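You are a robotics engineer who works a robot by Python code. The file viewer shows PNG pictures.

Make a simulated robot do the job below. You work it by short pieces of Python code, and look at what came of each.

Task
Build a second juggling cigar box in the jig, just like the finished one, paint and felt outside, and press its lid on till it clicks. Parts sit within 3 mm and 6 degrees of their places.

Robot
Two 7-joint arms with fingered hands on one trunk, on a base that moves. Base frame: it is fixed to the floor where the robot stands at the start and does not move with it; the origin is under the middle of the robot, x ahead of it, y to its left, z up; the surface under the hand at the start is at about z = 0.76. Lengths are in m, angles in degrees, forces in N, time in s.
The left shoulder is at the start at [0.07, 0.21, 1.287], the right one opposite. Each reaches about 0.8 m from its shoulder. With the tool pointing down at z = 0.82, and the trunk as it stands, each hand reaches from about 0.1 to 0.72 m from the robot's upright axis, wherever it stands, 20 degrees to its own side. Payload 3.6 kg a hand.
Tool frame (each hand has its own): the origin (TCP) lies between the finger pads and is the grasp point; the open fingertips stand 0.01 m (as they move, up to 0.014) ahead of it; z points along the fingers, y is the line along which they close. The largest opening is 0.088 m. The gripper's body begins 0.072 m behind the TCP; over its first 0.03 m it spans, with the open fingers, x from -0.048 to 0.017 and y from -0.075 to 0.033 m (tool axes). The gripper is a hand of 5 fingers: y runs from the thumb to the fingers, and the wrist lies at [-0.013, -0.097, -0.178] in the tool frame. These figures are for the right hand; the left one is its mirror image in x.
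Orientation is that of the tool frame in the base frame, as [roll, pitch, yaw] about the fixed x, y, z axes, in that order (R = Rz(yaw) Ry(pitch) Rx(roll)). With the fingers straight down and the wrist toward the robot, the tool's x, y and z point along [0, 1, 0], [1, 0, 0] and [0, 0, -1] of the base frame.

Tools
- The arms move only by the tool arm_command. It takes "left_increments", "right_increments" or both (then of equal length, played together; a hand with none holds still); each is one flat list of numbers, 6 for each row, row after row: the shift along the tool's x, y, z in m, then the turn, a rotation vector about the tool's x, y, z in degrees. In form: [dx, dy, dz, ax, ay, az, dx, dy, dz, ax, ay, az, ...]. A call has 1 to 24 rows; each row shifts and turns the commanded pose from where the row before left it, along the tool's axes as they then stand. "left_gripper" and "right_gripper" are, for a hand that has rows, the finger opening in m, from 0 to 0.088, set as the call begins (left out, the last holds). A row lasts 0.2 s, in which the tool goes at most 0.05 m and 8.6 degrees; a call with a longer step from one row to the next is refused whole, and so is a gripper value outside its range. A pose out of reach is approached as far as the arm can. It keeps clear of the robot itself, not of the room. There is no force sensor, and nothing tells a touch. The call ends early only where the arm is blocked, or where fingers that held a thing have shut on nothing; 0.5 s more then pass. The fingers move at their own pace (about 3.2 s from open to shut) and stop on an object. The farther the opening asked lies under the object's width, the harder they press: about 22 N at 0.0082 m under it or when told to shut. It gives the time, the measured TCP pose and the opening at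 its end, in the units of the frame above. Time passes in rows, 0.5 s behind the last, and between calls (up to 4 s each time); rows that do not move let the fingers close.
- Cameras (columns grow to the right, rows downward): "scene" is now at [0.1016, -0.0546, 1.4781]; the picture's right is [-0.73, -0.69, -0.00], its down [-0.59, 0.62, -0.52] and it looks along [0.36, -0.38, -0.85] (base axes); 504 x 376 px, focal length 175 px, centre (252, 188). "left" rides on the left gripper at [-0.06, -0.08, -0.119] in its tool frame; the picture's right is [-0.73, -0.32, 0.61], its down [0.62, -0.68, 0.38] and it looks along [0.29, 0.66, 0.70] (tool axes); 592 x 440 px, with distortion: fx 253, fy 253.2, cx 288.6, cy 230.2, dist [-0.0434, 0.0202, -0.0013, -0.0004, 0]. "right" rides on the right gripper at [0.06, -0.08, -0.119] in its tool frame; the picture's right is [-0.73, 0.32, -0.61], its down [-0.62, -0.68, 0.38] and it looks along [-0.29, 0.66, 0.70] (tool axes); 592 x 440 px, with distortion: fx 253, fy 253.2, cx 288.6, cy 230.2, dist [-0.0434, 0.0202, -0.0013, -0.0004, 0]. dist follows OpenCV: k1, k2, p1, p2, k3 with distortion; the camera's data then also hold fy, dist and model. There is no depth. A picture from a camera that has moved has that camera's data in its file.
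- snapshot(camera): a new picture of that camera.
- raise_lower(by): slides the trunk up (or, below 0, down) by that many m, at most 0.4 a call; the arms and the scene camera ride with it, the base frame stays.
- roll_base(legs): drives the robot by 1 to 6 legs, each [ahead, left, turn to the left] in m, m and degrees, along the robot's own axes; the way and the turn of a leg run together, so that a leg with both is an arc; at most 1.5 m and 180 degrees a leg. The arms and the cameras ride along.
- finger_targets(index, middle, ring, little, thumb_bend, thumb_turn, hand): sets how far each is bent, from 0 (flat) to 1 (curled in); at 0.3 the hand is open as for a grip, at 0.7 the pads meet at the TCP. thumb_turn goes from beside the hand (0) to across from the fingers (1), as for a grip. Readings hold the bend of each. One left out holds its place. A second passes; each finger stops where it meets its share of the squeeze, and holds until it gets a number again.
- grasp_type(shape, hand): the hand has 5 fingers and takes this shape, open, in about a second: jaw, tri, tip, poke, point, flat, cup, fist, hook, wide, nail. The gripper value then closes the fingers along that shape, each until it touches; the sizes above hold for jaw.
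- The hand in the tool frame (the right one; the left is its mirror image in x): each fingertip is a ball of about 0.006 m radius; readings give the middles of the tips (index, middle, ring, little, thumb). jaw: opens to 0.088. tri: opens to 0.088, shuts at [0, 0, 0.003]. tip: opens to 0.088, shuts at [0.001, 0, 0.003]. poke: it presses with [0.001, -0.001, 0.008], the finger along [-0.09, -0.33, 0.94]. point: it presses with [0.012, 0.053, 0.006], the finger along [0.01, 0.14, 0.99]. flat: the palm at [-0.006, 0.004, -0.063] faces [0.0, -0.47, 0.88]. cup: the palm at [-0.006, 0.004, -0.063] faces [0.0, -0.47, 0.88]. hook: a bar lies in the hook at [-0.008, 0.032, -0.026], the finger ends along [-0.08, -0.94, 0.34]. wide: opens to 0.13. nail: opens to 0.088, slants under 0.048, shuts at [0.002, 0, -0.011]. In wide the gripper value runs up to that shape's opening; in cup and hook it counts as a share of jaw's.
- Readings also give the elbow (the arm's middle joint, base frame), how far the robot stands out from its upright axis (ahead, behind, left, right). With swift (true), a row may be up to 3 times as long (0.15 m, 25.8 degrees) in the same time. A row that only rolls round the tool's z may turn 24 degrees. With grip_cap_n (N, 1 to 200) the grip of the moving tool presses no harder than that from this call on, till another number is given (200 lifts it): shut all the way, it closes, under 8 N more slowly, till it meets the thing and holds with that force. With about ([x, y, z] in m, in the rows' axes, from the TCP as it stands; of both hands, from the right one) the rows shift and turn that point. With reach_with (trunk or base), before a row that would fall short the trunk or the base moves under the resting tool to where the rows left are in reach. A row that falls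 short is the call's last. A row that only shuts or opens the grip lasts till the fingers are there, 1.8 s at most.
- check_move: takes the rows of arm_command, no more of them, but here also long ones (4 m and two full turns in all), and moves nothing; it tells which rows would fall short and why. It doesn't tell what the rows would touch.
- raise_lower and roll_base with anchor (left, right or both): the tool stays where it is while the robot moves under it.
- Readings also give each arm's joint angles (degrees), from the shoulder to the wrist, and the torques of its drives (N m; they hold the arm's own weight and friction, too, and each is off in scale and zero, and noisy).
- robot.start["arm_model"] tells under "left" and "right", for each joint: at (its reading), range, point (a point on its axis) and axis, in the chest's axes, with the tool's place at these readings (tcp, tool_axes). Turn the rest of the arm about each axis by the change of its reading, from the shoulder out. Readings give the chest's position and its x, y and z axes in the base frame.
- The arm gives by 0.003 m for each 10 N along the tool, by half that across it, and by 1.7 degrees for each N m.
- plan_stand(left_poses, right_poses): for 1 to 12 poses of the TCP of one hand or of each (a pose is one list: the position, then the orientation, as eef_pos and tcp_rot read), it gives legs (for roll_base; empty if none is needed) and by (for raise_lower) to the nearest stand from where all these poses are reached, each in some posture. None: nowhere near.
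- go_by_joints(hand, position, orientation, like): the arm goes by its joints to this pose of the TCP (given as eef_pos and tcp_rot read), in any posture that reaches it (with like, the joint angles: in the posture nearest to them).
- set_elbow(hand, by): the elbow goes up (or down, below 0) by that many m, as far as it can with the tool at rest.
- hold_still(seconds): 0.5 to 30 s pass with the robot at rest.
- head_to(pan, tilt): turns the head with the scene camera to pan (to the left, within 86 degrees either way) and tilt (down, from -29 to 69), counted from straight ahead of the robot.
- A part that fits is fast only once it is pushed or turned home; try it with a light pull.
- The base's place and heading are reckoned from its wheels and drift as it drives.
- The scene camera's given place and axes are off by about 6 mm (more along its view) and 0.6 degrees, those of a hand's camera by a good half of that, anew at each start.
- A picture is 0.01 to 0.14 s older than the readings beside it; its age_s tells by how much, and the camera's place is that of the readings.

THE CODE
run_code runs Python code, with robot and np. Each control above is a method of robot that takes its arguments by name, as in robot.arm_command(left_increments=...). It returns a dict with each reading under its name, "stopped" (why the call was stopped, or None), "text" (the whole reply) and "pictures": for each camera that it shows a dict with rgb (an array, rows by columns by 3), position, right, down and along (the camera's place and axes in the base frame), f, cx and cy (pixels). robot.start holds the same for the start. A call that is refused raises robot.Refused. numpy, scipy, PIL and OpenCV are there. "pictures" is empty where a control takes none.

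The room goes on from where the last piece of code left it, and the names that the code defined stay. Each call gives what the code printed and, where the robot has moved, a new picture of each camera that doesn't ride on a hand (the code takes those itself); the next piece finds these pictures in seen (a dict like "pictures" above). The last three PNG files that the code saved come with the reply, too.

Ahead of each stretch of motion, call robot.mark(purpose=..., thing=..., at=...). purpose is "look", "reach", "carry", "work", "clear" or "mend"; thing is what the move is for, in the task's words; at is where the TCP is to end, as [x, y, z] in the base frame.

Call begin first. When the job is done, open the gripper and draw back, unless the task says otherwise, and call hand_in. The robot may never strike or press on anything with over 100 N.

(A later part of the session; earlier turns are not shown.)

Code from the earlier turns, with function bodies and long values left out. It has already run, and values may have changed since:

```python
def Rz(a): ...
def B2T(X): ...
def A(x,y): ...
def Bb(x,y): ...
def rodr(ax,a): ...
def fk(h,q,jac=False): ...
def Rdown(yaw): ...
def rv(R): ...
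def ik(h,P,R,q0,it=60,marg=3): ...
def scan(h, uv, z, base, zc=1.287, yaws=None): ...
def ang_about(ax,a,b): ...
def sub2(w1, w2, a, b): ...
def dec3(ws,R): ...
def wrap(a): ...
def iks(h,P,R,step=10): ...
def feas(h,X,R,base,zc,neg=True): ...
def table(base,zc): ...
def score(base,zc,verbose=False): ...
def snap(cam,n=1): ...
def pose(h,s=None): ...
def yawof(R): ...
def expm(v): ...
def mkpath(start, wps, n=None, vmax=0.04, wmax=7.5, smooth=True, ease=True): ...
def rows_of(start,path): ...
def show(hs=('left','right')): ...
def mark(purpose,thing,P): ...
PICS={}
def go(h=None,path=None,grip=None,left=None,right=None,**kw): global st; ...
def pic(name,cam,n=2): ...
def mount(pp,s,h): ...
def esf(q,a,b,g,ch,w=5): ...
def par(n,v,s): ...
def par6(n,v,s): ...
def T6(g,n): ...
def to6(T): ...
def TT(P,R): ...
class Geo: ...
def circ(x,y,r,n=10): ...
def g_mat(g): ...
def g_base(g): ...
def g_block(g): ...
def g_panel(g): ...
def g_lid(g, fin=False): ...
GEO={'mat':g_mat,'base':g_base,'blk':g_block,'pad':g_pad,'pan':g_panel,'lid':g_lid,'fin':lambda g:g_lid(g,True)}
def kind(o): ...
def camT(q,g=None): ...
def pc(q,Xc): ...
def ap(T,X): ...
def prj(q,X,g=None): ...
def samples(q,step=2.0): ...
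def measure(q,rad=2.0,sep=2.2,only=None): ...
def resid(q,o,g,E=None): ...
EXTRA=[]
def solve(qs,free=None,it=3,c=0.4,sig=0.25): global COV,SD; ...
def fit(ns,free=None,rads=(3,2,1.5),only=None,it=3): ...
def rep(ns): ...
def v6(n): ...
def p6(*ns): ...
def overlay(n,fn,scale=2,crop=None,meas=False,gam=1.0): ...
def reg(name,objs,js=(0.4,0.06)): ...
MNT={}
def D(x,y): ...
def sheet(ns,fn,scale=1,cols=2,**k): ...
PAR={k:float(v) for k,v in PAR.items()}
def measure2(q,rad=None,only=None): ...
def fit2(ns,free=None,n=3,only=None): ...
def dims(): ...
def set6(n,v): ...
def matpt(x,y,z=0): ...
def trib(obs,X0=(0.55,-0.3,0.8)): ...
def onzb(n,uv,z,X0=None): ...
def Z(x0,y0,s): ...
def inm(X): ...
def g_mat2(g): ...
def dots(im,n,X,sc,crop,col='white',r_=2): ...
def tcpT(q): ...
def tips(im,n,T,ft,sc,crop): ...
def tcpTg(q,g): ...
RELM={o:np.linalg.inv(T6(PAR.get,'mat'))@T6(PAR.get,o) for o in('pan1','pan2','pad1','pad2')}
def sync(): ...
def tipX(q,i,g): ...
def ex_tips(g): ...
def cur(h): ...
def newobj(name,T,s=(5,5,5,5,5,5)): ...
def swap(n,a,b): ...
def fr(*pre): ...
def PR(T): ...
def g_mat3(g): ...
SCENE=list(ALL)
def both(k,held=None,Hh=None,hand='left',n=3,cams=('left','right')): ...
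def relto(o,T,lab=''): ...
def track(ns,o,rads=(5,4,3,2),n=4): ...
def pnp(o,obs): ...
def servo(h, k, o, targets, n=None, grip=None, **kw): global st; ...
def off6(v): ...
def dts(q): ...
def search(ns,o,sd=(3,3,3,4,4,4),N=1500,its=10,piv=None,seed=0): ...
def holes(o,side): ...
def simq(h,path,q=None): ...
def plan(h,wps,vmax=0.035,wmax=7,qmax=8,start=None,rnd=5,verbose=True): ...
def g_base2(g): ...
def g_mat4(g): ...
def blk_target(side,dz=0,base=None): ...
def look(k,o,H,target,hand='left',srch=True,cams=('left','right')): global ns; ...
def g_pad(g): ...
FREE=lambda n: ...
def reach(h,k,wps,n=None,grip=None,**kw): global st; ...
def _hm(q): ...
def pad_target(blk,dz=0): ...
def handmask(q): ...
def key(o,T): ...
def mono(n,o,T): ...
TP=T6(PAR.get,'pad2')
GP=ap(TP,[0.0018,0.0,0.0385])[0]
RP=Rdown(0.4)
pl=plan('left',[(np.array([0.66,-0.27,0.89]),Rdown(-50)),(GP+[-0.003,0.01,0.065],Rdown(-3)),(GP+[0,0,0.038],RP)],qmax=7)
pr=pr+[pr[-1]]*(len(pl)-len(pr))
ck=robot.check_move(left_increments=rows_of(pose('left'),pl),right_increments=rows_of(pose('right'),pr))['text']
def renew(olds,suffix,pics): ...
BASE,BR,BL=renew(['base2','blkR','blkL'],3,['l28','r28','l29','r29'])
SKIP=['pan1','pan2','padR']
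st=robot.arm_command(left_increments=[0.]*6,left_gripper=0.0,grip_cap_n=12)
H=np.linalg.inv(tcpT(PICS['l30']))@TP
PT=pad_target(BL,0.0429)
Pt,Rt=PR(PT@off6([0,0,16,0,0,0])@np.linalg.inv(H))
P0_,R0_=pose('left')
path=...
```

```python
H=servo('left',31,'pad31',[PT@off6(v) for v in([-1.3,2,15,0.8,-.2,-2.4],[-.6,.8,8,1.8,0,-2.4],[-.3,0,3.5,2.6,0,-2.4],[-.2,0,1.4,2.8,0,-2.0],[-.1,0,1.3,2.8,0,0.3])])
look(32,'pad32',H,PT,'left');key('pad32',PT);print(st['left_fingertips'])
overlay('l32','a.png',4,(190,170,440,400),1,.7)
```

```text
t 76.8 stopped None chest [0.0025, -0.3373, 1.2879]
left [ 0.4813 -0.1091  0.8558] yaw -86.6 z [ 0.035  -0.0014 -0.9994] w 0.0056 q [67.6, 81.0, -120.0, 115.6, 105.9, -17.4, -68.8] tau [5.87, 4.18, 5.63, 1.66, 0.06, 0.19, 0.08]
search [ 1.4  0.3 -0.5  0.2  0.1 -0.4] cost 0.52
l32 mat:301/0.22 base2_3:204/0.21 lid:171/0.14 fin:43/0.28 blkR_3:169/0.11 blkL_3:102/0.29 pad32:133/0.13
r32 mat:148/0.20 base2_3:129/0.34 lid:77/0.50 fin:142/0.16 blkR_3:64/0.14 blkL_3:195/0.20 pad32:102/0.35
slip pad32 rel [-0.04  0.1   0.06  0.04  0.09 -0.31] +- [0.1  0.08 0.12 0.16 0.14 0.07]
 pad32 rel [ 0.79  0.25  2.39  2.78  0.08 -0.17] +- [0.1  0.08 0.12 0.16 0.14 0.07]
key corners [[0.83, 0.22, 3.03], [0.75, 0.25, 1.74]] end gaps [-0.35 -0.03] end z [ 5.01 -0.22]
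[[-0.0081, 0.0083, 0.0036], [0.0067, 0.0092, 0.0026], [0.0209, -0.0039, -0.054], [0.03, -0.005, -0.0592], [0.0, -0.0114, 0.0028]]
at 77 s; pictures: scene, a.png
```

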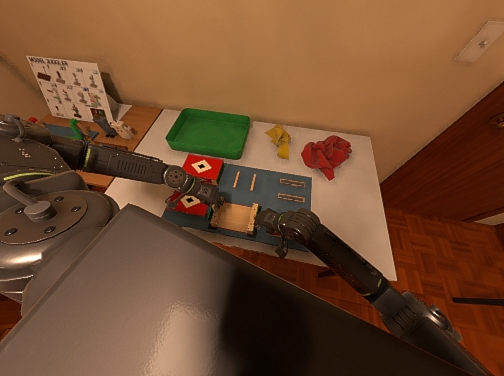

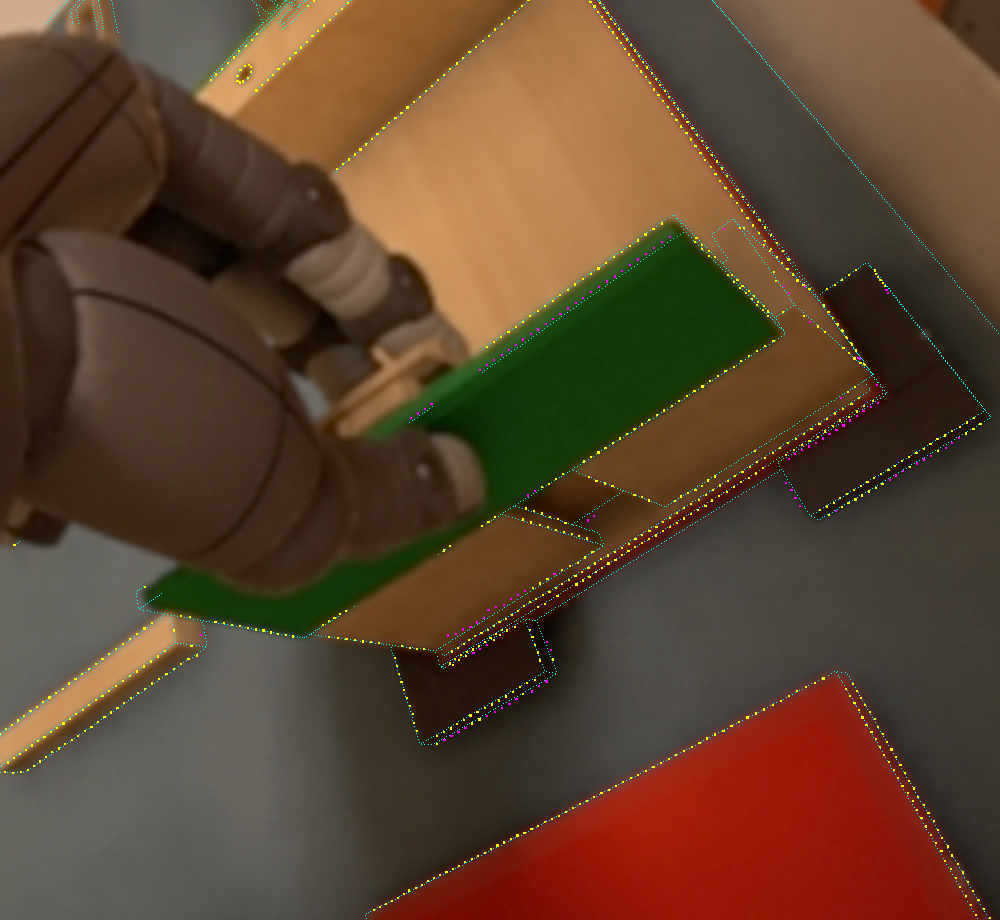

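```python
H=servo('left',32,'pad32',[PT@off6(v) for v in([0,0,1.6,2.8,0,0.1],[0,0,0,2.4,0,0.3],[0,0,-1.8,1.6,0,0.3],[0,0,-3.5,0.8,0,0.2])])
look(33,'pad33',H,PT,'left');key('pad33',PT);print(st['left_fingertips'])
overlay('r33','b.png',6,(220,50,380,190),0,.7)
```

```text
t 78.1 stopped None chest [0.0026, -0.3374, 1.2879]
left [ 0.482  -0.1073  0.8501] yaw -86.2 z [ 0.0036 -0.0015 -1.    ] w 0.0056 q [66.3, 79.8, -119.0, 113.5, 110.7, -18.5, -71.9] tau [5.17, 3.68, 6.24, 0.74, 0.17, 0.02, 0.05]
search [-0.6  0.7 -0.4  0.4  0.2 -0.3] cost 0.58
l33 mat:290/0.19 base2_3:207/0.17 lid:171/0.17 fin:44/0.47 blkR_3:172/0.12 blkL_3:104/0.31 pad33:128/0.23
r33 mat:151/0.21 base2_3:128/0.35 lid:81/0.47 fin:138/0.16 blkR_3:63/0.12 blkL_3:200/0.18 pad33:56/0.32
slip pad33 rel [-0.17  0.15  0.55  0.41  0.11 -0.38] +- [0.13 0.09 0.19 0.24 0.14 0.08]
 pad33 rel [-0.02  0.28 -3.13  1.27  0.09 -0.03] +- [0.13 0.09 0.19 0.24 0.14 0.08]
key corners [[-0.02, 0.27, -2.85], [-0.03, 0.28, -3.43]] end gaps [0.6  0.65] end z [-1.94 -4.32]
[[-0.0081, 0.0083, 0.0036], [0.0067, 0.0092, 0.0026], [0.0209, -0.0039, -0.054], [0.03, -0.005, -0.0592], [0.0, -0.0114, 0.0028]]
at 78 s; pictures: scene, b.png
```

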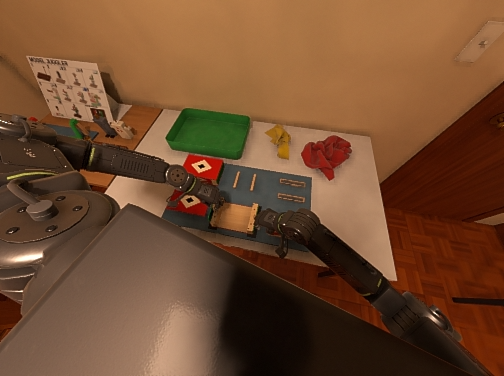

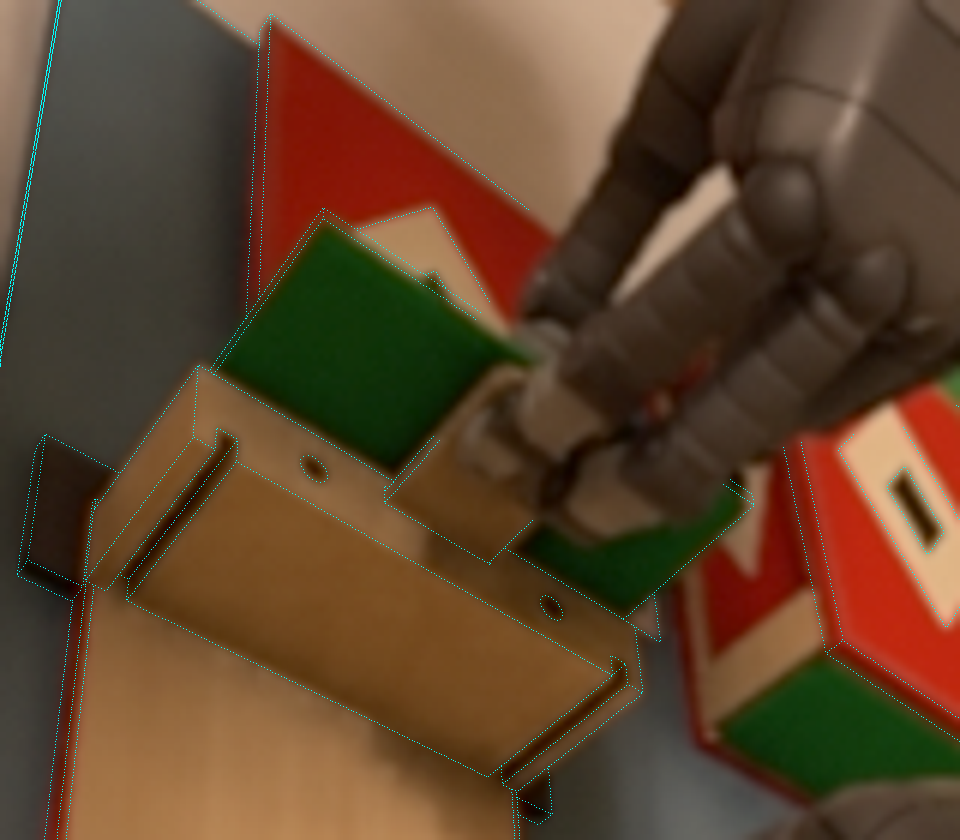

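```python
H=servo('left',33,'pad33',[PT@off6([0,0,z_,a_,0,0]) for z_,a_ in((-6,.6),(-11,.2),(-16,0),(-20,0))])
look(34,'pad34',H,PT,'left');key('pad34',PT)
if abs(to6(np.linalg.inv(PT)@T6(PAR.get,'pad34'))[2]+20)<2:
    mark('clear','second felt pad',pose('left')[0]+[0,0,0.03])
    st=robot.arm_command(left_increments=[0.]*6,left_gripper=0.022);show(['left'])
    newobj('padL',pad_target(BL));SCENE.append('padL')
    ns=both(35);track(ns,'padL',rads=());relto('padL',pad_target(BL))
    overlay('l35','a.png',4,(190,170,440,400),0,.7);overlay('r35','b.png',5,(200,50,380,280),0,.7)
```

```text
t 79.4 stopped None chest [0.0027, -0.3375, 1.2879]
left [ 0.483  -0.1077  0.8329] yaw -86.2 z [-0.0209 -0.0014 -0.9998] w 0.0056 q [63.1, 76.8, -117.6, 109.7, 116.1, -18.2, -76.6] tau [6.44, 4.01, 5.23, 0.87, 0.12, 0.11, 0.05]
search [ 0.   0.3 -1.5 -0.2  0.5  0.4] cost 0.61
l34 mat:287/0.20 base2_3:198/0.17 lid:168/0.23 fin:38/0.20 blkR_3:174/0.12 blkL_3:118/0.81 pad34:130/0.16
r34 mat:151/0.21 base2_3:133/0.38 lid:97/0.48 fin:119/0.12 blkR_3:63/0.14 blkL_3:189/0.16 pad34:40/0.26
slip pad34 rel [ 0.07 -0.3  -0.53 -0.43  0.15  0.25] +- [0.15 0.1  0.16 0.22 0.15 0.08]
 pad34 rel [  0.3   -0.24 -20.49  -0.6    0.39   0.16] +- [0.15 0.1  0.16 0.22 0.15 0.08]
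key corners [[0.26, -0.22, -20.67], [0.34, -0.22, -20.39]] end gaps [0.46 0.15] end z [-21.06 -19.93]
t 81.0 stopped None chest [0.0026, -0.3374, 1.2879]
left [ 0.4832 -0.1076  0.8329] yaw -86.2 z [-0.0193  0.0005 -0.9998] w 0.0191 q [63.1, 76.8, -117.6, 109.7, 116.0, -18.2, -76.5] tau [5.82, 4.2, 5.39, 1.14, 0.13, 0.01, 0.07]
l35 mat:284/0.24 base2_3:147/0.19 lid:172/0.32 fin:38/0.64 blkR_3:178/0.11 blkL_3:136/0.23 padL:171/0.38
r35 mat:149/0.19 base2_3:126/0.35 lid:106/0.29 fin:117/0.13 blkR_3:64/0.13 blkL_3:173/0.17 padL:17/0.08
 padL rel [-0.31  0.71  0.58  0.69 -0.63  0.36] +- [0.23 0.22 0.25 0.51 0.36 0.23]
at 81 s; pictures: scene, a.png, b.png
```

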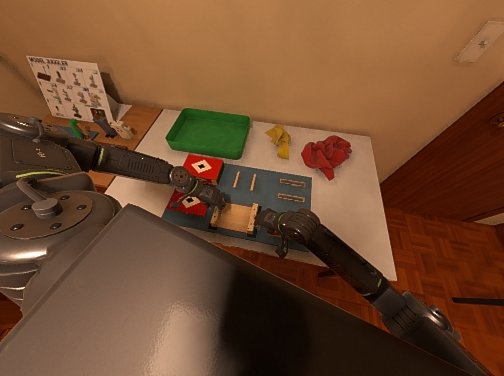

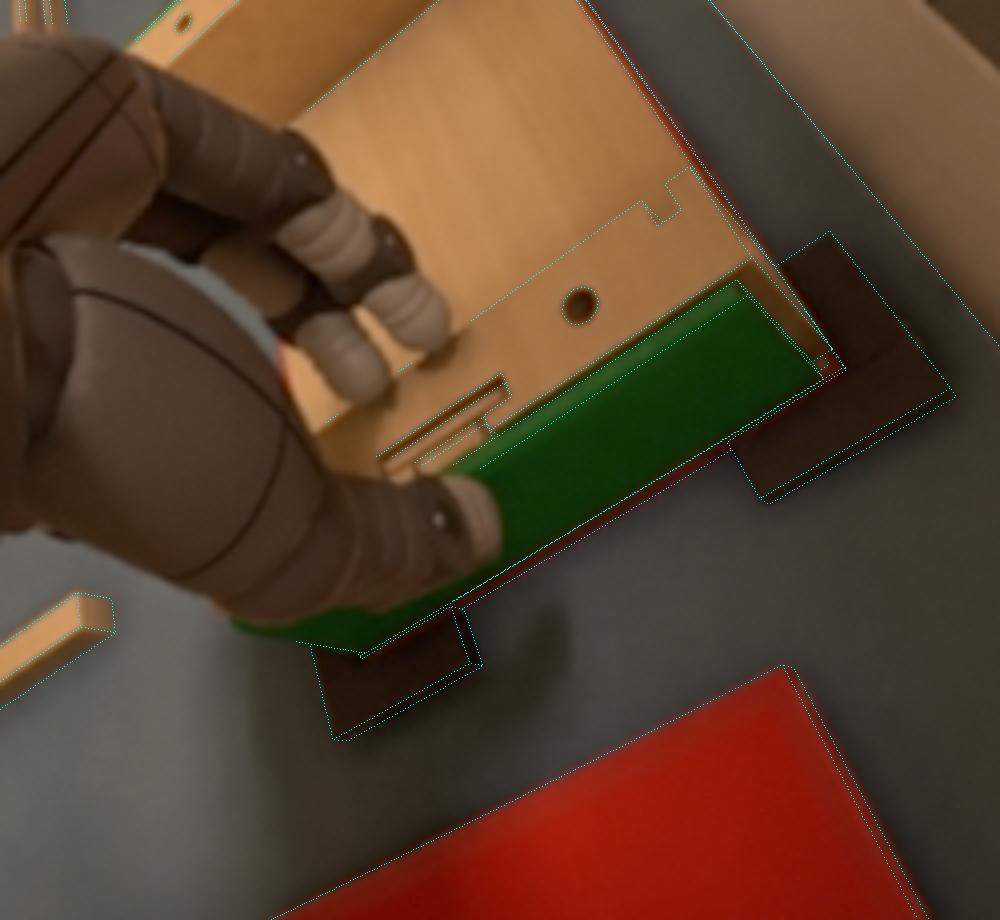

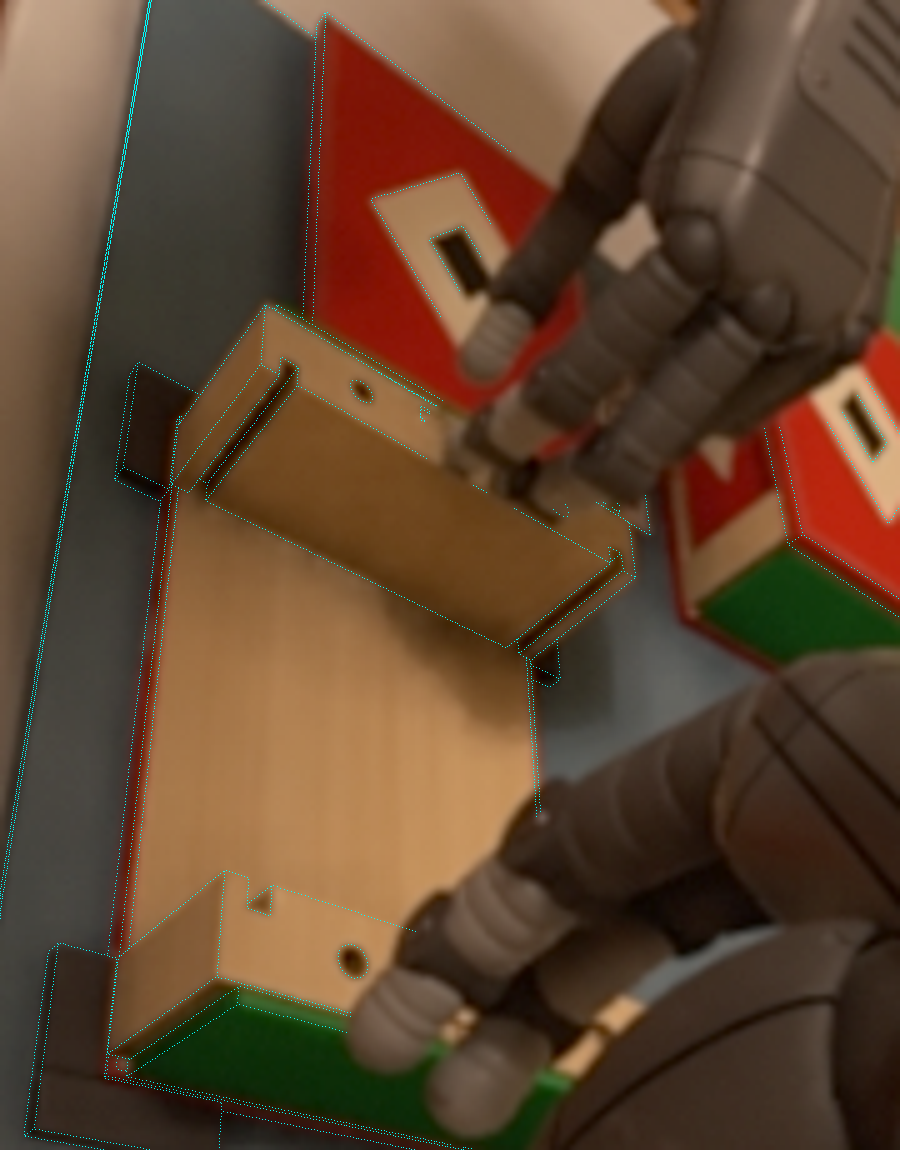

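```python
set6('padL',to6(pad_target(BL)));set6('padR',to6(pad_target(BR)));SKIP=['pan1','pan2','padR','padL']
bs=(*B2T(st['chest position'])[:2],-33.9+21);print(bs)
def mg(h,X,R,zc=1.287):
    f=feas(h,X,R,bs,zc);return '--' if f is None else '%d sw%d %s'%(f[2],f[0],np.round(f[1]).astype(int))
for zc in(1.287,1.33):
  print(zc)
  for h,nm,uv,y in [('right','near',(0.434,-0.189),0),('right','far',(0.535,-0.188),0),('right','pan1',(0.449,-0.408),180),('right','pan2',(0.524,-0.408),0),('left','pan1',(0.449,-0.408),180),('left','pan2',(0.524,-0.408),0),('left','pan2',(0.524,-0.408),180),('left','near',(0.434,-0.189),180)]:
    print(' ',h,nm,y,[mg(h,(*uv,z_),Rdown(y),zc) for z_ in(0.805,0.87)])
```

```text
(np.float64(0.12334065528547702), np.float64(-0.31405827923133806), -12.899999999999999)
1.287
  right near 0 ['0 sw90 [  59  -22 -130   82   26  -79  121]', '--']
  right far 0 ['7 sw45 [ 35 -15 -91  64  -1 -71  80]', '4 sw90 [  66  -19 -116   77   32  -74  104]']
  right pan1 180 ['13 sw120 [  75   -2 -134   70  125  -67 -136]', '12 sw120 [  84    2 -130   82  126  -69 -131]']
  right pan2 0 ['18 sw0 [ -3   2 -34  99 -14 -62  24]', '13 sw105 [  77   18 -125  111   21  -67  111]']
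  left pan1 180 ['18 sw105 [  68    4 -121   69  121  -63 -115]', '16 sw105 [  76    8 -118   81  121  -64 -108]']
  left pan2 0 ['7 sw120 [  78   -3 -140   94   36  -70  143]', '6 sw120 [  87    0 -135  105   41  -74  142]']
  left pan2 180 ['10 sw120 [  71   -4 -131   46  139  -71 -133]', '11 sw120 [  81    1 -128   62  139  -69 -126]']
  left near 180 ['15 sw105 [  62   44 -114  100   98  -66 -118]', '12 sw120 [  86   42 -135  111  112  -57 -117]']
1.33
  right near 0 ['4 sw75 [  46  -18 -125   72   14  -76  113]', '--']
  right far 0 ['4 sw45 [ 33 -19 -92  52  -3 -63  83]', '6 sw60 [  45  -15 -100   69   10  -75   88]']
  right pan1 180 ['11 sw120 [  68   -5 -136   59  125  -67 -141]', '13 sw120 [  78    0 -133   75  125  -67 -134]']
  right pan2 0 ['24 sw15 [  4   9 -46  90 -13 -57  40]', '17 sw105 [  72   16 -127  104   16  -64  112]']
  left pan1 180 ['18 sw105 [  62    0 -122   58  122  -63 -122]', '17 sw105 [  71    5 -120   74  121  -63 -112]']
  left pan2 0 ['9 sw105 [  65    2 -131   85   26  -72  134]', '8 sw120 [  81   -2 -138   98   38  -72  143]']
  left pan2 180 ['4 sw120 [  60  -12 -133   23  141  -76 -142]', '11 sw120 [  74   -2 -130   52  139  -70 -131]']
  left near 180 ['17 sw105 [  56   40 -112   91   97  -64 -122]', '14 sw105 [  65   46 -114  104   99  -67 -116]']
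at 81 s; pictures: none, as the robot has not moved
```

```python
pts=np.array([(u,v,z_) for u in(0.434,0.535) for v in(-0.119,-0.257) for z_ in(0.817,0.862)])
hmR=_hm(PICS['r35'])
def viewR(P,R):
    Tc=TT(P,R)@MNT['right'];Xc=ap(np.linalg.inv(Tc),pts);uv=pc(PICS['r35'],Xc)
    ok=[(5<a<587 and 5<b<435 and hmR[int(b),int(a)]==0) for a,b in uv];return sum(ok),np.round(Tc[:3,3],3),np.round(uv[[1,2,5,6]]).astype(int).tolist()
for P in[(0.43,-0.55,0.84),(0.40,-0.54,0.86),(0.36,-0.52,0.85),(0.32,-0.49,0.84),(0.31,-0.46,0.83)]:
    for y in(35,45,55,65,75):
        print(P,y,viewR(P,Rdown(y)),mg('right',P,Rdown(y)))
```

```text
(0.43, -0.55, 0.84) 35 (np.int64(1), array([ 0.329, -0.547,  0.959]), [[50, -311], [132, -36], [200, -135], [232, 13]]) 25 sw60 [ -6  46 -31 119  40 -49  -9]
(0.43, -0.55, 0.84) 45 (np.int64(2), array([ 0.33 , -0.564,  0.959]), [[177, -156], [191, -3], [262, -67], [271, 43]]) 27 sw60 [ -5  46 -30 116  50 -51 -25]
(0.43, -0.55, 0.84) 55 (np.int64(4), array([ 0.334, -0.581,  0.959]), [[246, -81], [237, 26], [307, -18], [304, 71]]) 30 sw75 [ 10  55 -48 113  62 -44 -30]
(0.43, -0.55, 0.84) 65 (np.int64(6), array([ 0.341, -0.597,  0.959]), [[294, -29], [274, 53], [343, 24], [332, 98]]) 33 sw90 [ 34  60 -75 110  75 -36 -39]
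(0.43, -0.55, 0.84) 75 (np.int64(8), array([ 0.351, -0.612,  0.959]), [[332, 14], [306, 80], [374, 62], [356, 126]]) 36 sw90 [ 37  58 -77 107  85 -40 -54]
(0.4, -0.54, 0.86) 35 (np.int64(3), array([ 0.299, -0.537,  0.979]), [[120, -172], [167, 12], [222, -80], [247, 44]]) 17 sw45 [-20  36 -15 127  38 -59 -19]
(0.4, -0.54, 0.86) 45 (np.int64(3), array([ 0.3  , -0.554,  0.979]), [[204, -90], [214, 37], [273, -29], [282, 70]]) 19 sw60 [-12  47 -25 125  47 -53 -21]
(0.4, -0.54, 0.86) 55 (np.int64(6), array([ 0.304, -0.571,  0.979]), [[259, -37], [252, 61], [314, 13], [311, 96]]) 21 sw60 [ -9  47 -25 122  56 -57 -35]
(0.4, -0.54, 0.86) 65 (np.int64(8), array([ 0.311, -0.587,  0.979]), [[302, 6], [284, 85], [347, 50], [337, 123]]) 24 sw75 [  7  57 -44 119  67 -49 -39]
(0.4, -0.54, 0.86) 75 (np.int64(8), array([ 0.321, -0.602,  0.979]), [[336, 43], [312, 109], [376, 85], [359, 149]]) 27 sw90 [ 33  63 -74 116  79 -41 -48]
(0.36, -0.52, 0.85) 35 (np.int64(3), array([ 0.259, -0.517,  0.969]), [[179, -124], [214, 32], [257, -56], [280, 59]]) 13 sw30 [-32  23  -8 131  33 -63 -31]
(0.36, -0.52, 0.85) 45 (np.int64(5), array([ 0.26 , -0.534,  0.969]), [[243, -61], [252, 57], [302, -9], [311, 86]]) 15 sw45 [-26  35 -14 129  41 -59 -32]
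(0.36, -0.52, 0.85) 55 (np.int64(7), array([ 0.264, -0.551,  0.969]), [[290, -14], [285, 81], [338, 30], [337, 113]]) 17 sw60 [-18  47 -25 127  50 -54 -33]
(0.36, -0.52, 0.85) 65 (np.int64(8), array([ 0.271, -0.567,  0.969]), [[327, 25], [312, 105], [369, 67], [360, 140]]) 19 sw60 [-14  47 -26 124  58 -58 -45]
(0.36, -0.52, 0.85) 75 (np.int64(8), array([ 0.281, -0.582,  0.969]), [[358, 61], [336, 129], [395, 102], [381, 168]]) 22 sw75 [  3  57 -45 122  67 -51 -48]
(0.32, -0.49, 0.84) 35 (np.int64(4), array([ 0.219, -0.487,  0.959]), [[230, -82], [258, 57], [292, -30], [313, 77]]) 10 sw0 [-42   0   0 133  29 -67 -54]
(0.32, -0.49, 0.84) 45 (np.int64(7), array([ 0.22 , -0.504,  0.959]), [[280, -31], [290, 81], [331, 13], [340, 105]]) 11 sw15 [-39  11  -4 132  35 -68 -53]
(0.32, -0.49, 0.84) 55 (np.int64(8), array([ 0.224, -0.521,  0.959]), [[320, 10], [317, 105], [363, 51], [363, 133]]) 13 sw30 [-34  23 -10 130  41 -67 -51]
(0.32, -0.49, 0.84) 65 (np.int64(8), array([ 0.231, -0.537,  0.959]), [[352, 47], [341, 130], [391, 87], [384, 161]]) 15 sw45 [-27  36 -18 129  48 -63 -50]
(0.32, -0.49, 0.84) 75 (np.int64(7), array([ 0.241, -0.552,  0.959]), [[380, 82], [361, 155], [416, 121], [403, 191]]) 17 sw60 [-16  48 -32 127  56 -58 -50]
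(0.31, -0.46, 0.83) 35 (np.int64(5), array([ 0.209, -0.457,  0.949]), [[253, -66], [280, 73], [311, -18], [331, 90]]) 11 sw0 [-43  11 -12 132  22 -57 -38]
(0.31, -0.46, 0.83) 45 (np.int64(7), array([ 0.21 , -0.474,  0.949]), [[298, -19], [308, 96], [346, 24], [356, 118]]) 12 sw0 [-42   7  -8 131  29 -66 -55]
(0.31, -0.46, 0.83) 55 (np.int64(8), array([ 0.214, -0.491,  0.949]), [[334, 21], [333, 120], [377, 61], [378, 146]]) 13 sw15 [-37  17 -12 130  35 -67 -54]
(0.31, -0.46, 0.83) 65 (np.int64(8), array([ 0.221, -0.507,  0.949]), [[365, 57], [354, 144], [403, 96], [398, 175]]) 15 sw45 [-23  40 -30 129  42 -56 -41]
(0.31, -0.46, 0.83) 75 (np.int64(7), array([ 0.231, -0.522,  0.949]), [[392, 91], [373, 169], [427, 131], [416, 205]]) 17 sw45 [-20  39 -30 127  48 -62 -52]
at 81 s; pictures: none, as the robot has not moved
```

```python
sync();TP=T6(PAR.get,'pan1');GP=ap(TP,[0,0.0,0.033])[0];RP=Rdown(-179.3)
P0_,R0_=pose('left')
pl=plan('left',[(P0_+[0,0,0.045],R0_),(np.array([0.475,-0.22,0.895]),Rdown(-120)),(GP+[0,0.015,0.085],Rdown(-175)),(GP+[0,0,0.042],RP)],qmax=7)
pr=plan('right',[(np.array([0.335,-0.525,0.855]),Rdown(65))],vmax=0.03)
pr=pr+[pr[-1]]*(len(pl)-len(pr))
print(np.round(simq('left',pl)[::2]))
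ck=robot.check_move(left_increments=rows_of(pose('left'),pl),right_increments=rows_of(pose('right'),pr))['text'];print(ck)
if ck.startswith('every'):
    mark('reach','first side panel',GP)
    go(left=pl,right=pr,left_gripper=0.024);show();print(st['left_fingertips'])
    ns=both(36);fit(ns,fr('Jl36','Jr36'),rads=(4,3,2));fit2(ns,fr('Jl36','Jr36'));rep(ns);p6('Jl36','Jr36')
    overlay('l36','a.png',2,None,1,.8);overlay('r36','b.png',3,(200,0,592,330),1,.8)
```

```text
rows 17 q end [  68.    9. -111.   77.  112.  -68. -107.] min|q6| 18
rows 9 q end [ 15.  69. -68. 128.  54. -33. -24.] min|q6| 33
[[  63.   77. -118.  110.  116.  -18.  -76.]
 [  71.   81. -119.  117.  107.  -24.  -67.]
 [  73.   74. -118.  118.  104.  -31.  -67.]
 [  75.   64. -116.  117.  104.  -37.  -70.]
 [  75.   54. -115.  113.  106.  -42.  -75.]
 [  75.   43. -114.  108.  108.  -48.  -80.]
 [  74.   32. -112.  101.  111.  -55.  -87.]
 [  74.   20. -111.   93.  113.  -63.  -95.]
 [  70.   10. -111.   80.  113.  -68. -105.]]
every row is in reach
left fingertips at the last pose, as now bent (base frame): [[0.257, -0.528, 0.839], [0.252, -0.542, 0.84], [0.27, -0.564, 0.89], [0.266, -0.573, 0.895], [0.287, -0.548, 0.84]]
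right fingertips at the last pose, as now bent (base frame): [[0.132, -0.596, 0.851], [0.142, -0.606, 0.852], [0.135, -0.631, 0.901], [0.142, -0.639, 0.907], [0.113, -0.624, 0.852]]
t 85.0 stopped None chest [0.0024, -0.339, 1.2892]
left [ 0.4467 -0.4102  0.8433] yaw -179.3 z [-0.0035 -0.0018 -1.    ] w 0.0212 q [68.5, 9.1, -111.8, 77.9, 112.9, -67.5, -107.0] tau [11.92, -1.49, 7.33, 0.63, 0.43, -0.38, 0.04]
right [ 0.3362 -0.5282  0.8546] yaw 65.0 z [ 0.0007  0.0016 -1.    ] w 0.0184 q [14.9, 68.6, -67.5, 128.2, 53.2, -33.8, -23.3] tau [6.66, 6.97, 2.41, 3.19, 0.22, 0.66, -0.04]
[[-0.0068, 0.018, 0.0039], [0.0071, 0.0172, 0.0034], [0.0213, -0.0056, -0.0475], [0.032, -0.0067, -0.0524], [0.0004, -0.0194, 0.0031]]
l36 mat:83/0.33 base2_3:58/0.27 blkR_3:118/0.19
r36 mat:66/0.19 base2_3:53/0.40 lid:84/0.42 fin:133/0.36 blkR_3:82/0.09 blkL_3:149/0.22
    Jl36 [-0.46  0.71  0.03 -0.04 -0.14 -0.01] +- [0.21 0.17 0.19 0.05 0.06 0.05]
    Jr36 [-1.12  1.05 -0.84  0.12 -0.03  0.06] +- [0.23 0.25 0.45 0.03 0.03 0.03]
at 85 s; pictures: scene, a.png, b.png
```

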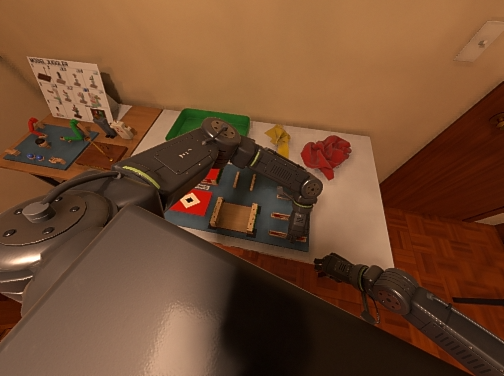

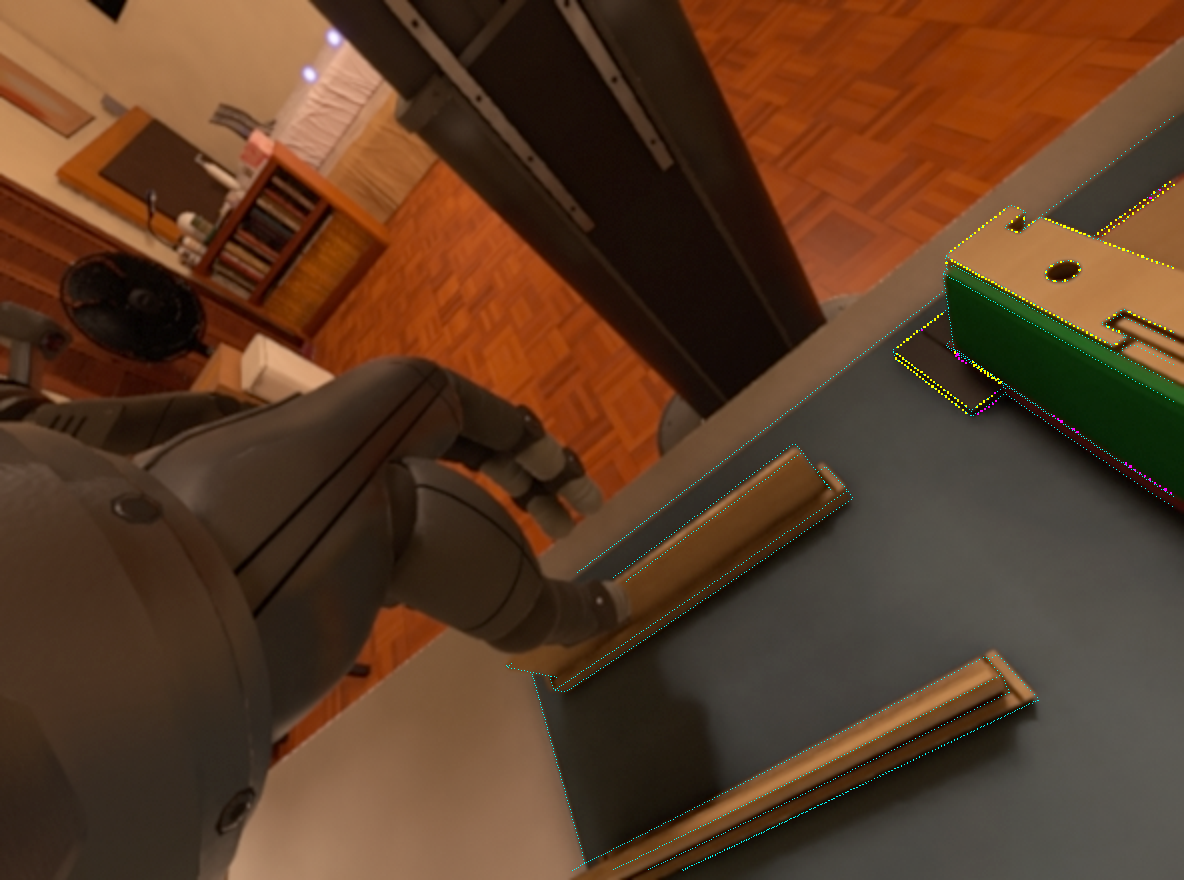

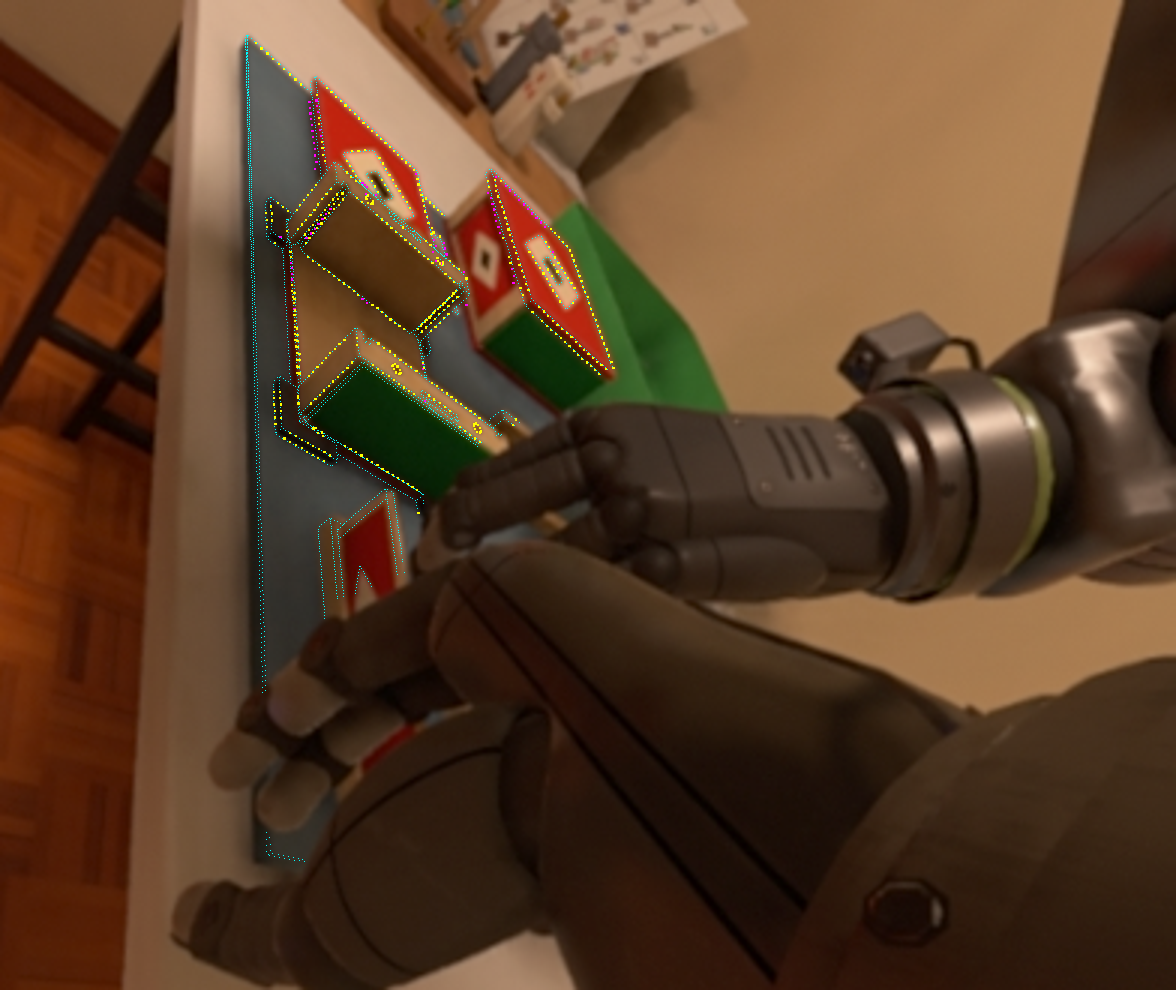

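```python
s_=open('ba.py').read();s_=s_[s_.index('def samples'):s_.index('from scipy.spatial import cKDTree')].replace("k=(f1|f2)&","k=(f1|f2)&~((E[ei,12]==1.02)&f1&f2)&");exec(s_)
def g_panel(g):
    G=Geo();t,b,h=g('pt'),g('pl'),g('pnh');n=6
    sec=[(t*np.cos(a),h-t+t*np.sin(a)) for a in np.linspace(0,np.pi,n+1)]+[(t*np.cos(a),g('pb')*(1+np.sin(a))) for a in np.linspace(np.pi,2*np.pi,n+1)]
    N=len(sec);ns_=[(sec[(i+1)%N][1]-sec[i][1],0,-(sec[(i+1)%N][0]-sec[i][0])) for i in range(N)]
    for i in range(N):
        (x,z),(x2,z2)=sec[i],sec[(i+1)%N]
        G.E.append((x,-b,z,x,b,z,*ns_[i],*ns_[i-1],1.02))
        for s in(-1,1): G.E.append((x,s*b,z,x2,s*b,z2,*ns_[i],0,s,0,1. if abs(z2-z)>10 else 0))
    G.B+=[(-t,t,-b,b,t,h-t),(-t*.65,t*.65,-b,b,t*.35,h-t*.35)];x=-t-0.1;pz=g('pz');pr=g('pr')
    G.decal([(x,-pr,pz),(x,pr,pz),(x,pr,h-pz),(x,-pr,h-pz)],(-1,0,0))
    for a,c_ in((g('pd_a'),g('pd_b')),(g('pe_a'),g('pe_b'))): G.decal([(x-.1,a,h/2),(x-.1,0,h/2+c_),(x-.1,-a,h/2),(x-.1,0,h/2-c_)],(-1,0,0))
    return G
GEO['pan']=g_panel;par('pz',1.5,1);par('pt',1.9,.3);par('pnh',42,.5);par('pb',1.9,0)
PAND='pt pl pnh pr pz pd_a pd_b pe_a pe_b'.split()
for k,v in dict(sp1_x=-38,sp2_x=37.5,sp_a=7.2,sp_b=74,st_h=10).items(): par(k,v,0)
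RELM.clear();EXTRA.append(lambda g:np.array([(g(o+'.z')-g('mat.z'))/0.2 for o in('pan1','pan2')]))
PN=['r0','r3b','l12','l13','l19','l36','r22']
for n in PN: PICS[n]['skip']=[x for x in PICS[n]['skip'] if x[:3]!='pan']
fit2(PN,lambda n:n in PAND or n[:4] in('pan1','pan2') or n.startswith('Jl36'),6);rep(PN);p6('pan1','pan2');print({k:round(float(PAR[k]),2) for k in PAND})
overlay('l36','a.png',5,(245,210,530,440),1,.7);overlay('r3b','b.png',6,(165,170,320,380),1)
```

```text
r0 mat:311/0.23 base:280/0.18 blkA:111/0.15 blkB:138/0.17 pan1:182/0.18 pan2:162/0.20 lid:68/0.14 fin:89/0.11
r3b mat:266/0.13 base:297/0.16 blkA:109/0.16 blkB:88/0.13 pan1:303/0.18 pan2:188/0.21 lid:183/0.20 fin:182/0.25
l12 mat:409/0.13 base2:341/0.18 blkB2:304/0.08 pad2:92/0.96 pan1:40/0.41 pan2:31/0.39 blkR:282/0.12
l13 mat:506/0.22 base2:545/0.16 pan1:55/0.50 pan2:12/0.38 blkR:297/0.12 blkB13:197/0.10
l19 mat:322/0.17 base2:227/0.12 pad1:53/0.26 pad2:21/0.34 pan1:55/0.19 pan2:86/1.09 blkR:392/0.10 blkL:94/0.11
l36 mat:83/0.33 base2_3:58/0.28 pan1:62/0.11 pan2:191/0.32 blkR_3:118/0.19
r22 mat:290/0.22 base2:188/0.17 pan1:49/0.52 pan2:20/0.39 lid:125/0.21 fin:18/0.15 blkR:184/0.20 blkL:169/0.15 pad22:171/0.22
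    pan1 [ 447.86 -408.67  767.79   -0.     -0.43    0.74] +- [0.1  0.06 0.15 0.   0.17 0.04]
    pan2 [ 522.86 -407.64  767.52   -0.     -0.18    0.69] +- [0.08 0.05 0.13 0.   0.15 0.05]
{'pt': 1.88, 'pl': 69.13, 'pnh': 42.18, 'pr': 63.31, 'pz': 2.78, 'pd_a': 37.87, 'pd_b': 13.62, 'pe_a': 16.55, 'pe_b': 5.1}
at 85 s; pictures: a.png, b.png
```

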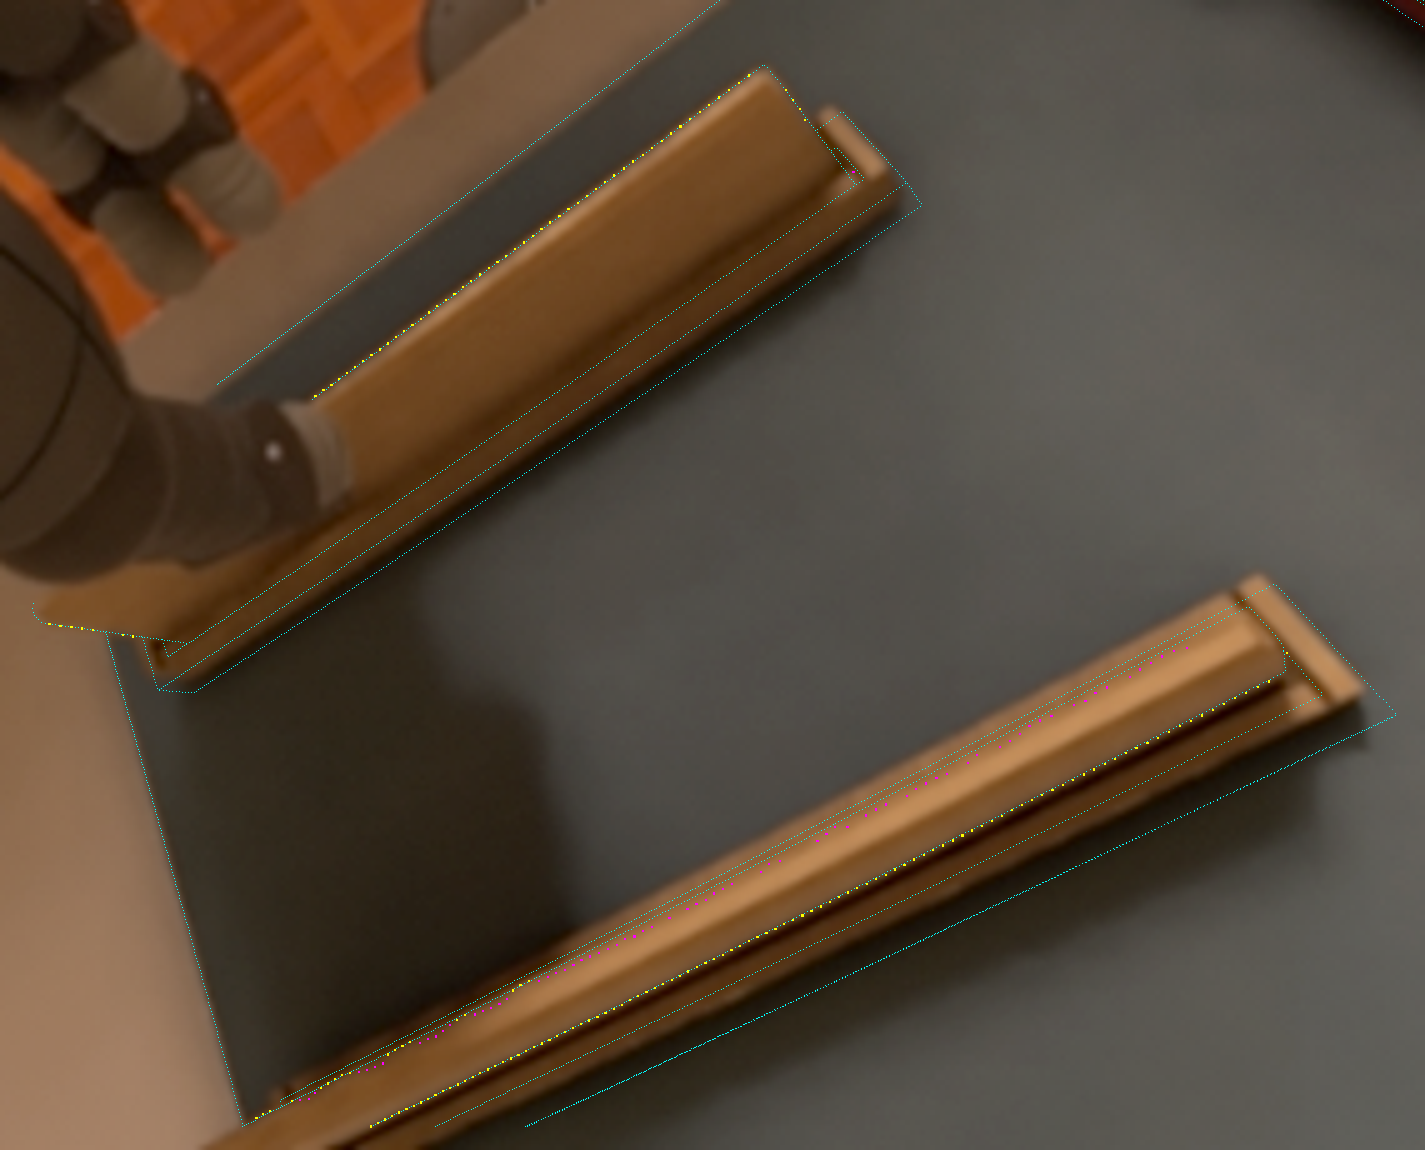

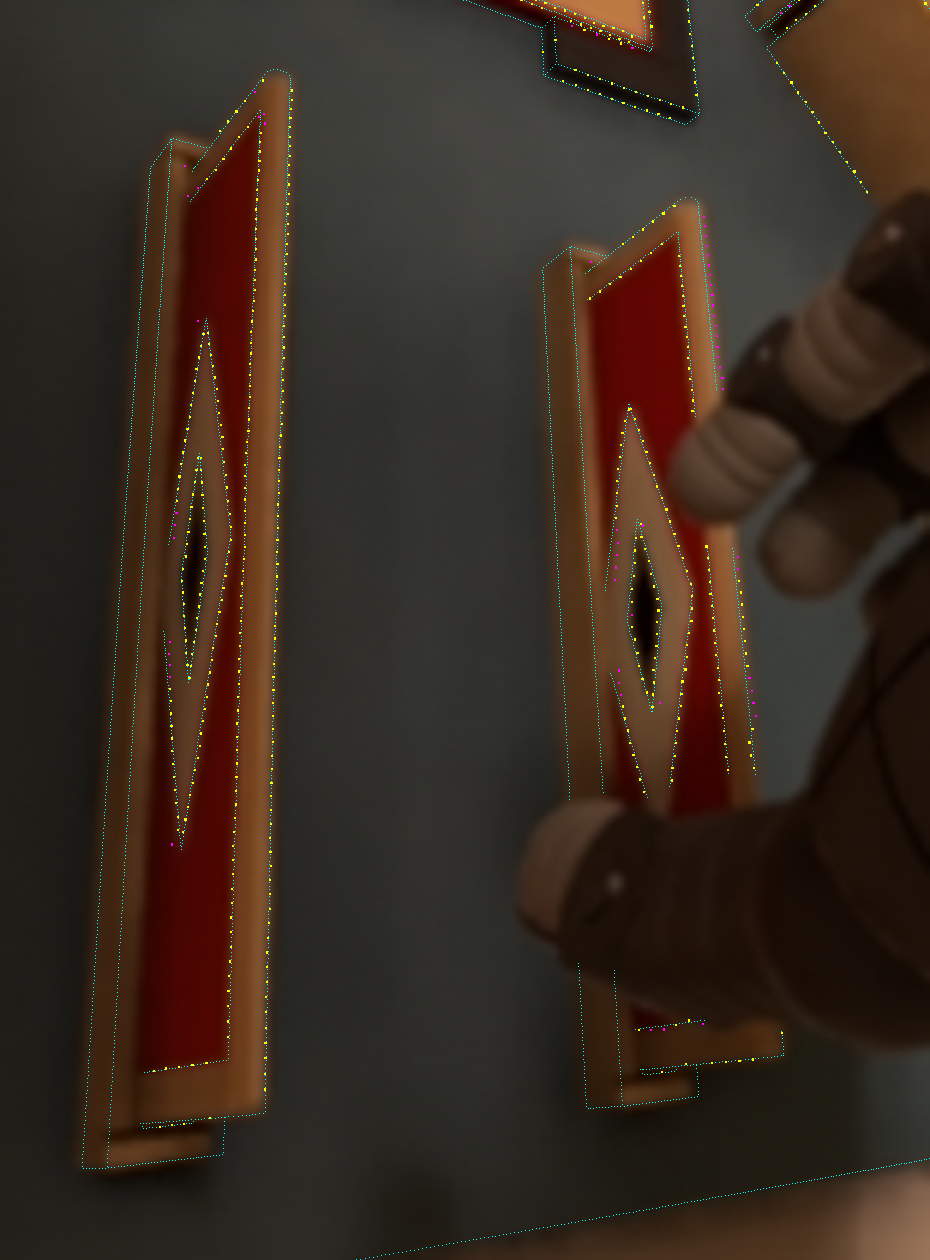

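```python
TP=T6(PAR.get,'pan1');GP=ap(TP,[-0.0008,0.0,0.034])[0];RP=Rdown(-179.3)
reach('left',36,[(GP,RP)],n=4)
st=robot.arm_command(left_increments=[0.]*6,left_gripper=0.0,grip_cap_n=12);show(['left']);print(st['left_fingertips'])
pic('l37','left',3);reg('l37',SCENE,js=(.7,.08));PICS['l37']['skip']=list(SKIP);fit(['l37'],fr('Jl37'),rads=(3,2));fit2(['l37'],fr('Jl37'))
overlay('l37','c.png',4,(190,170,460,400),0,.6)
def pan_target(side,dz=0):
    # side -1: near, +1: far ; between the two groove bottoms
    x=(-PAR['bt']+PAR['gd'])/1000;y=PAR['gy']/1000
    a=ap(T6(PAR.get,BR),[x,side*y,0])[0];b=ap(T6(PAR.get,BL),[x,-side*y,0])[0];d=b-a
    yaw=np.arctan2(d[1],d[0])-np.pi/2+(np.pi if side>0 else 0);pan_target.span=np.linalg.norm(d)*1000
    return TT((a+b)/2+[0,0,dz],Rz(yaw))
for sd_ in(-1,1): print(to6(pan_target(sd_)),pan_target.span)
```

```text
t 87.1 stopped None chest [0.0023, -0.3392, 1.2892]
left [ 0.4459 -0.4083  0.8015] yaw -179.6 z [ 0.0035  0.0018 -1.    ] w 0.0212 q [63.1, 6.6, -112.3, 70.0, 110.7, -66.8, -111.4] tau [11.22, -1.23, 6.17, 0.72, 0.38, -0.32, 0.09]
t 88.9 stopped None chest [0.0023, -0.3392, 1.2892]
left [ 0.4458 -0.408   0.8014] yaw -179.5 z [ 0.0035  0.0035 -1.    ] w 0.0 q [63.1, 6.7, -112.3, 70.0, 110.7, -66.8, -111.3] tau [12.05, -1.94, 6.85, 0.55, 0.36, -0.28, 0.02]
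[[-0.0053, 0.0045, 0.0044], [0.0081, 0.0058, 0.0029], [0.0214, -0.0061, -0.0523], [0.0296, -0.0067, -0.0563], [0.0013, -0.0063, 0.002]]
[ 434.1592 -188.7494  773.6937    0.        0.        0.5715] 138.40120910771535
[ 535.0962 -187.8853  773.6937    0.        0.     -179.4288] 138.8876447241764
at 89 s; pictures: scene, c.png
```

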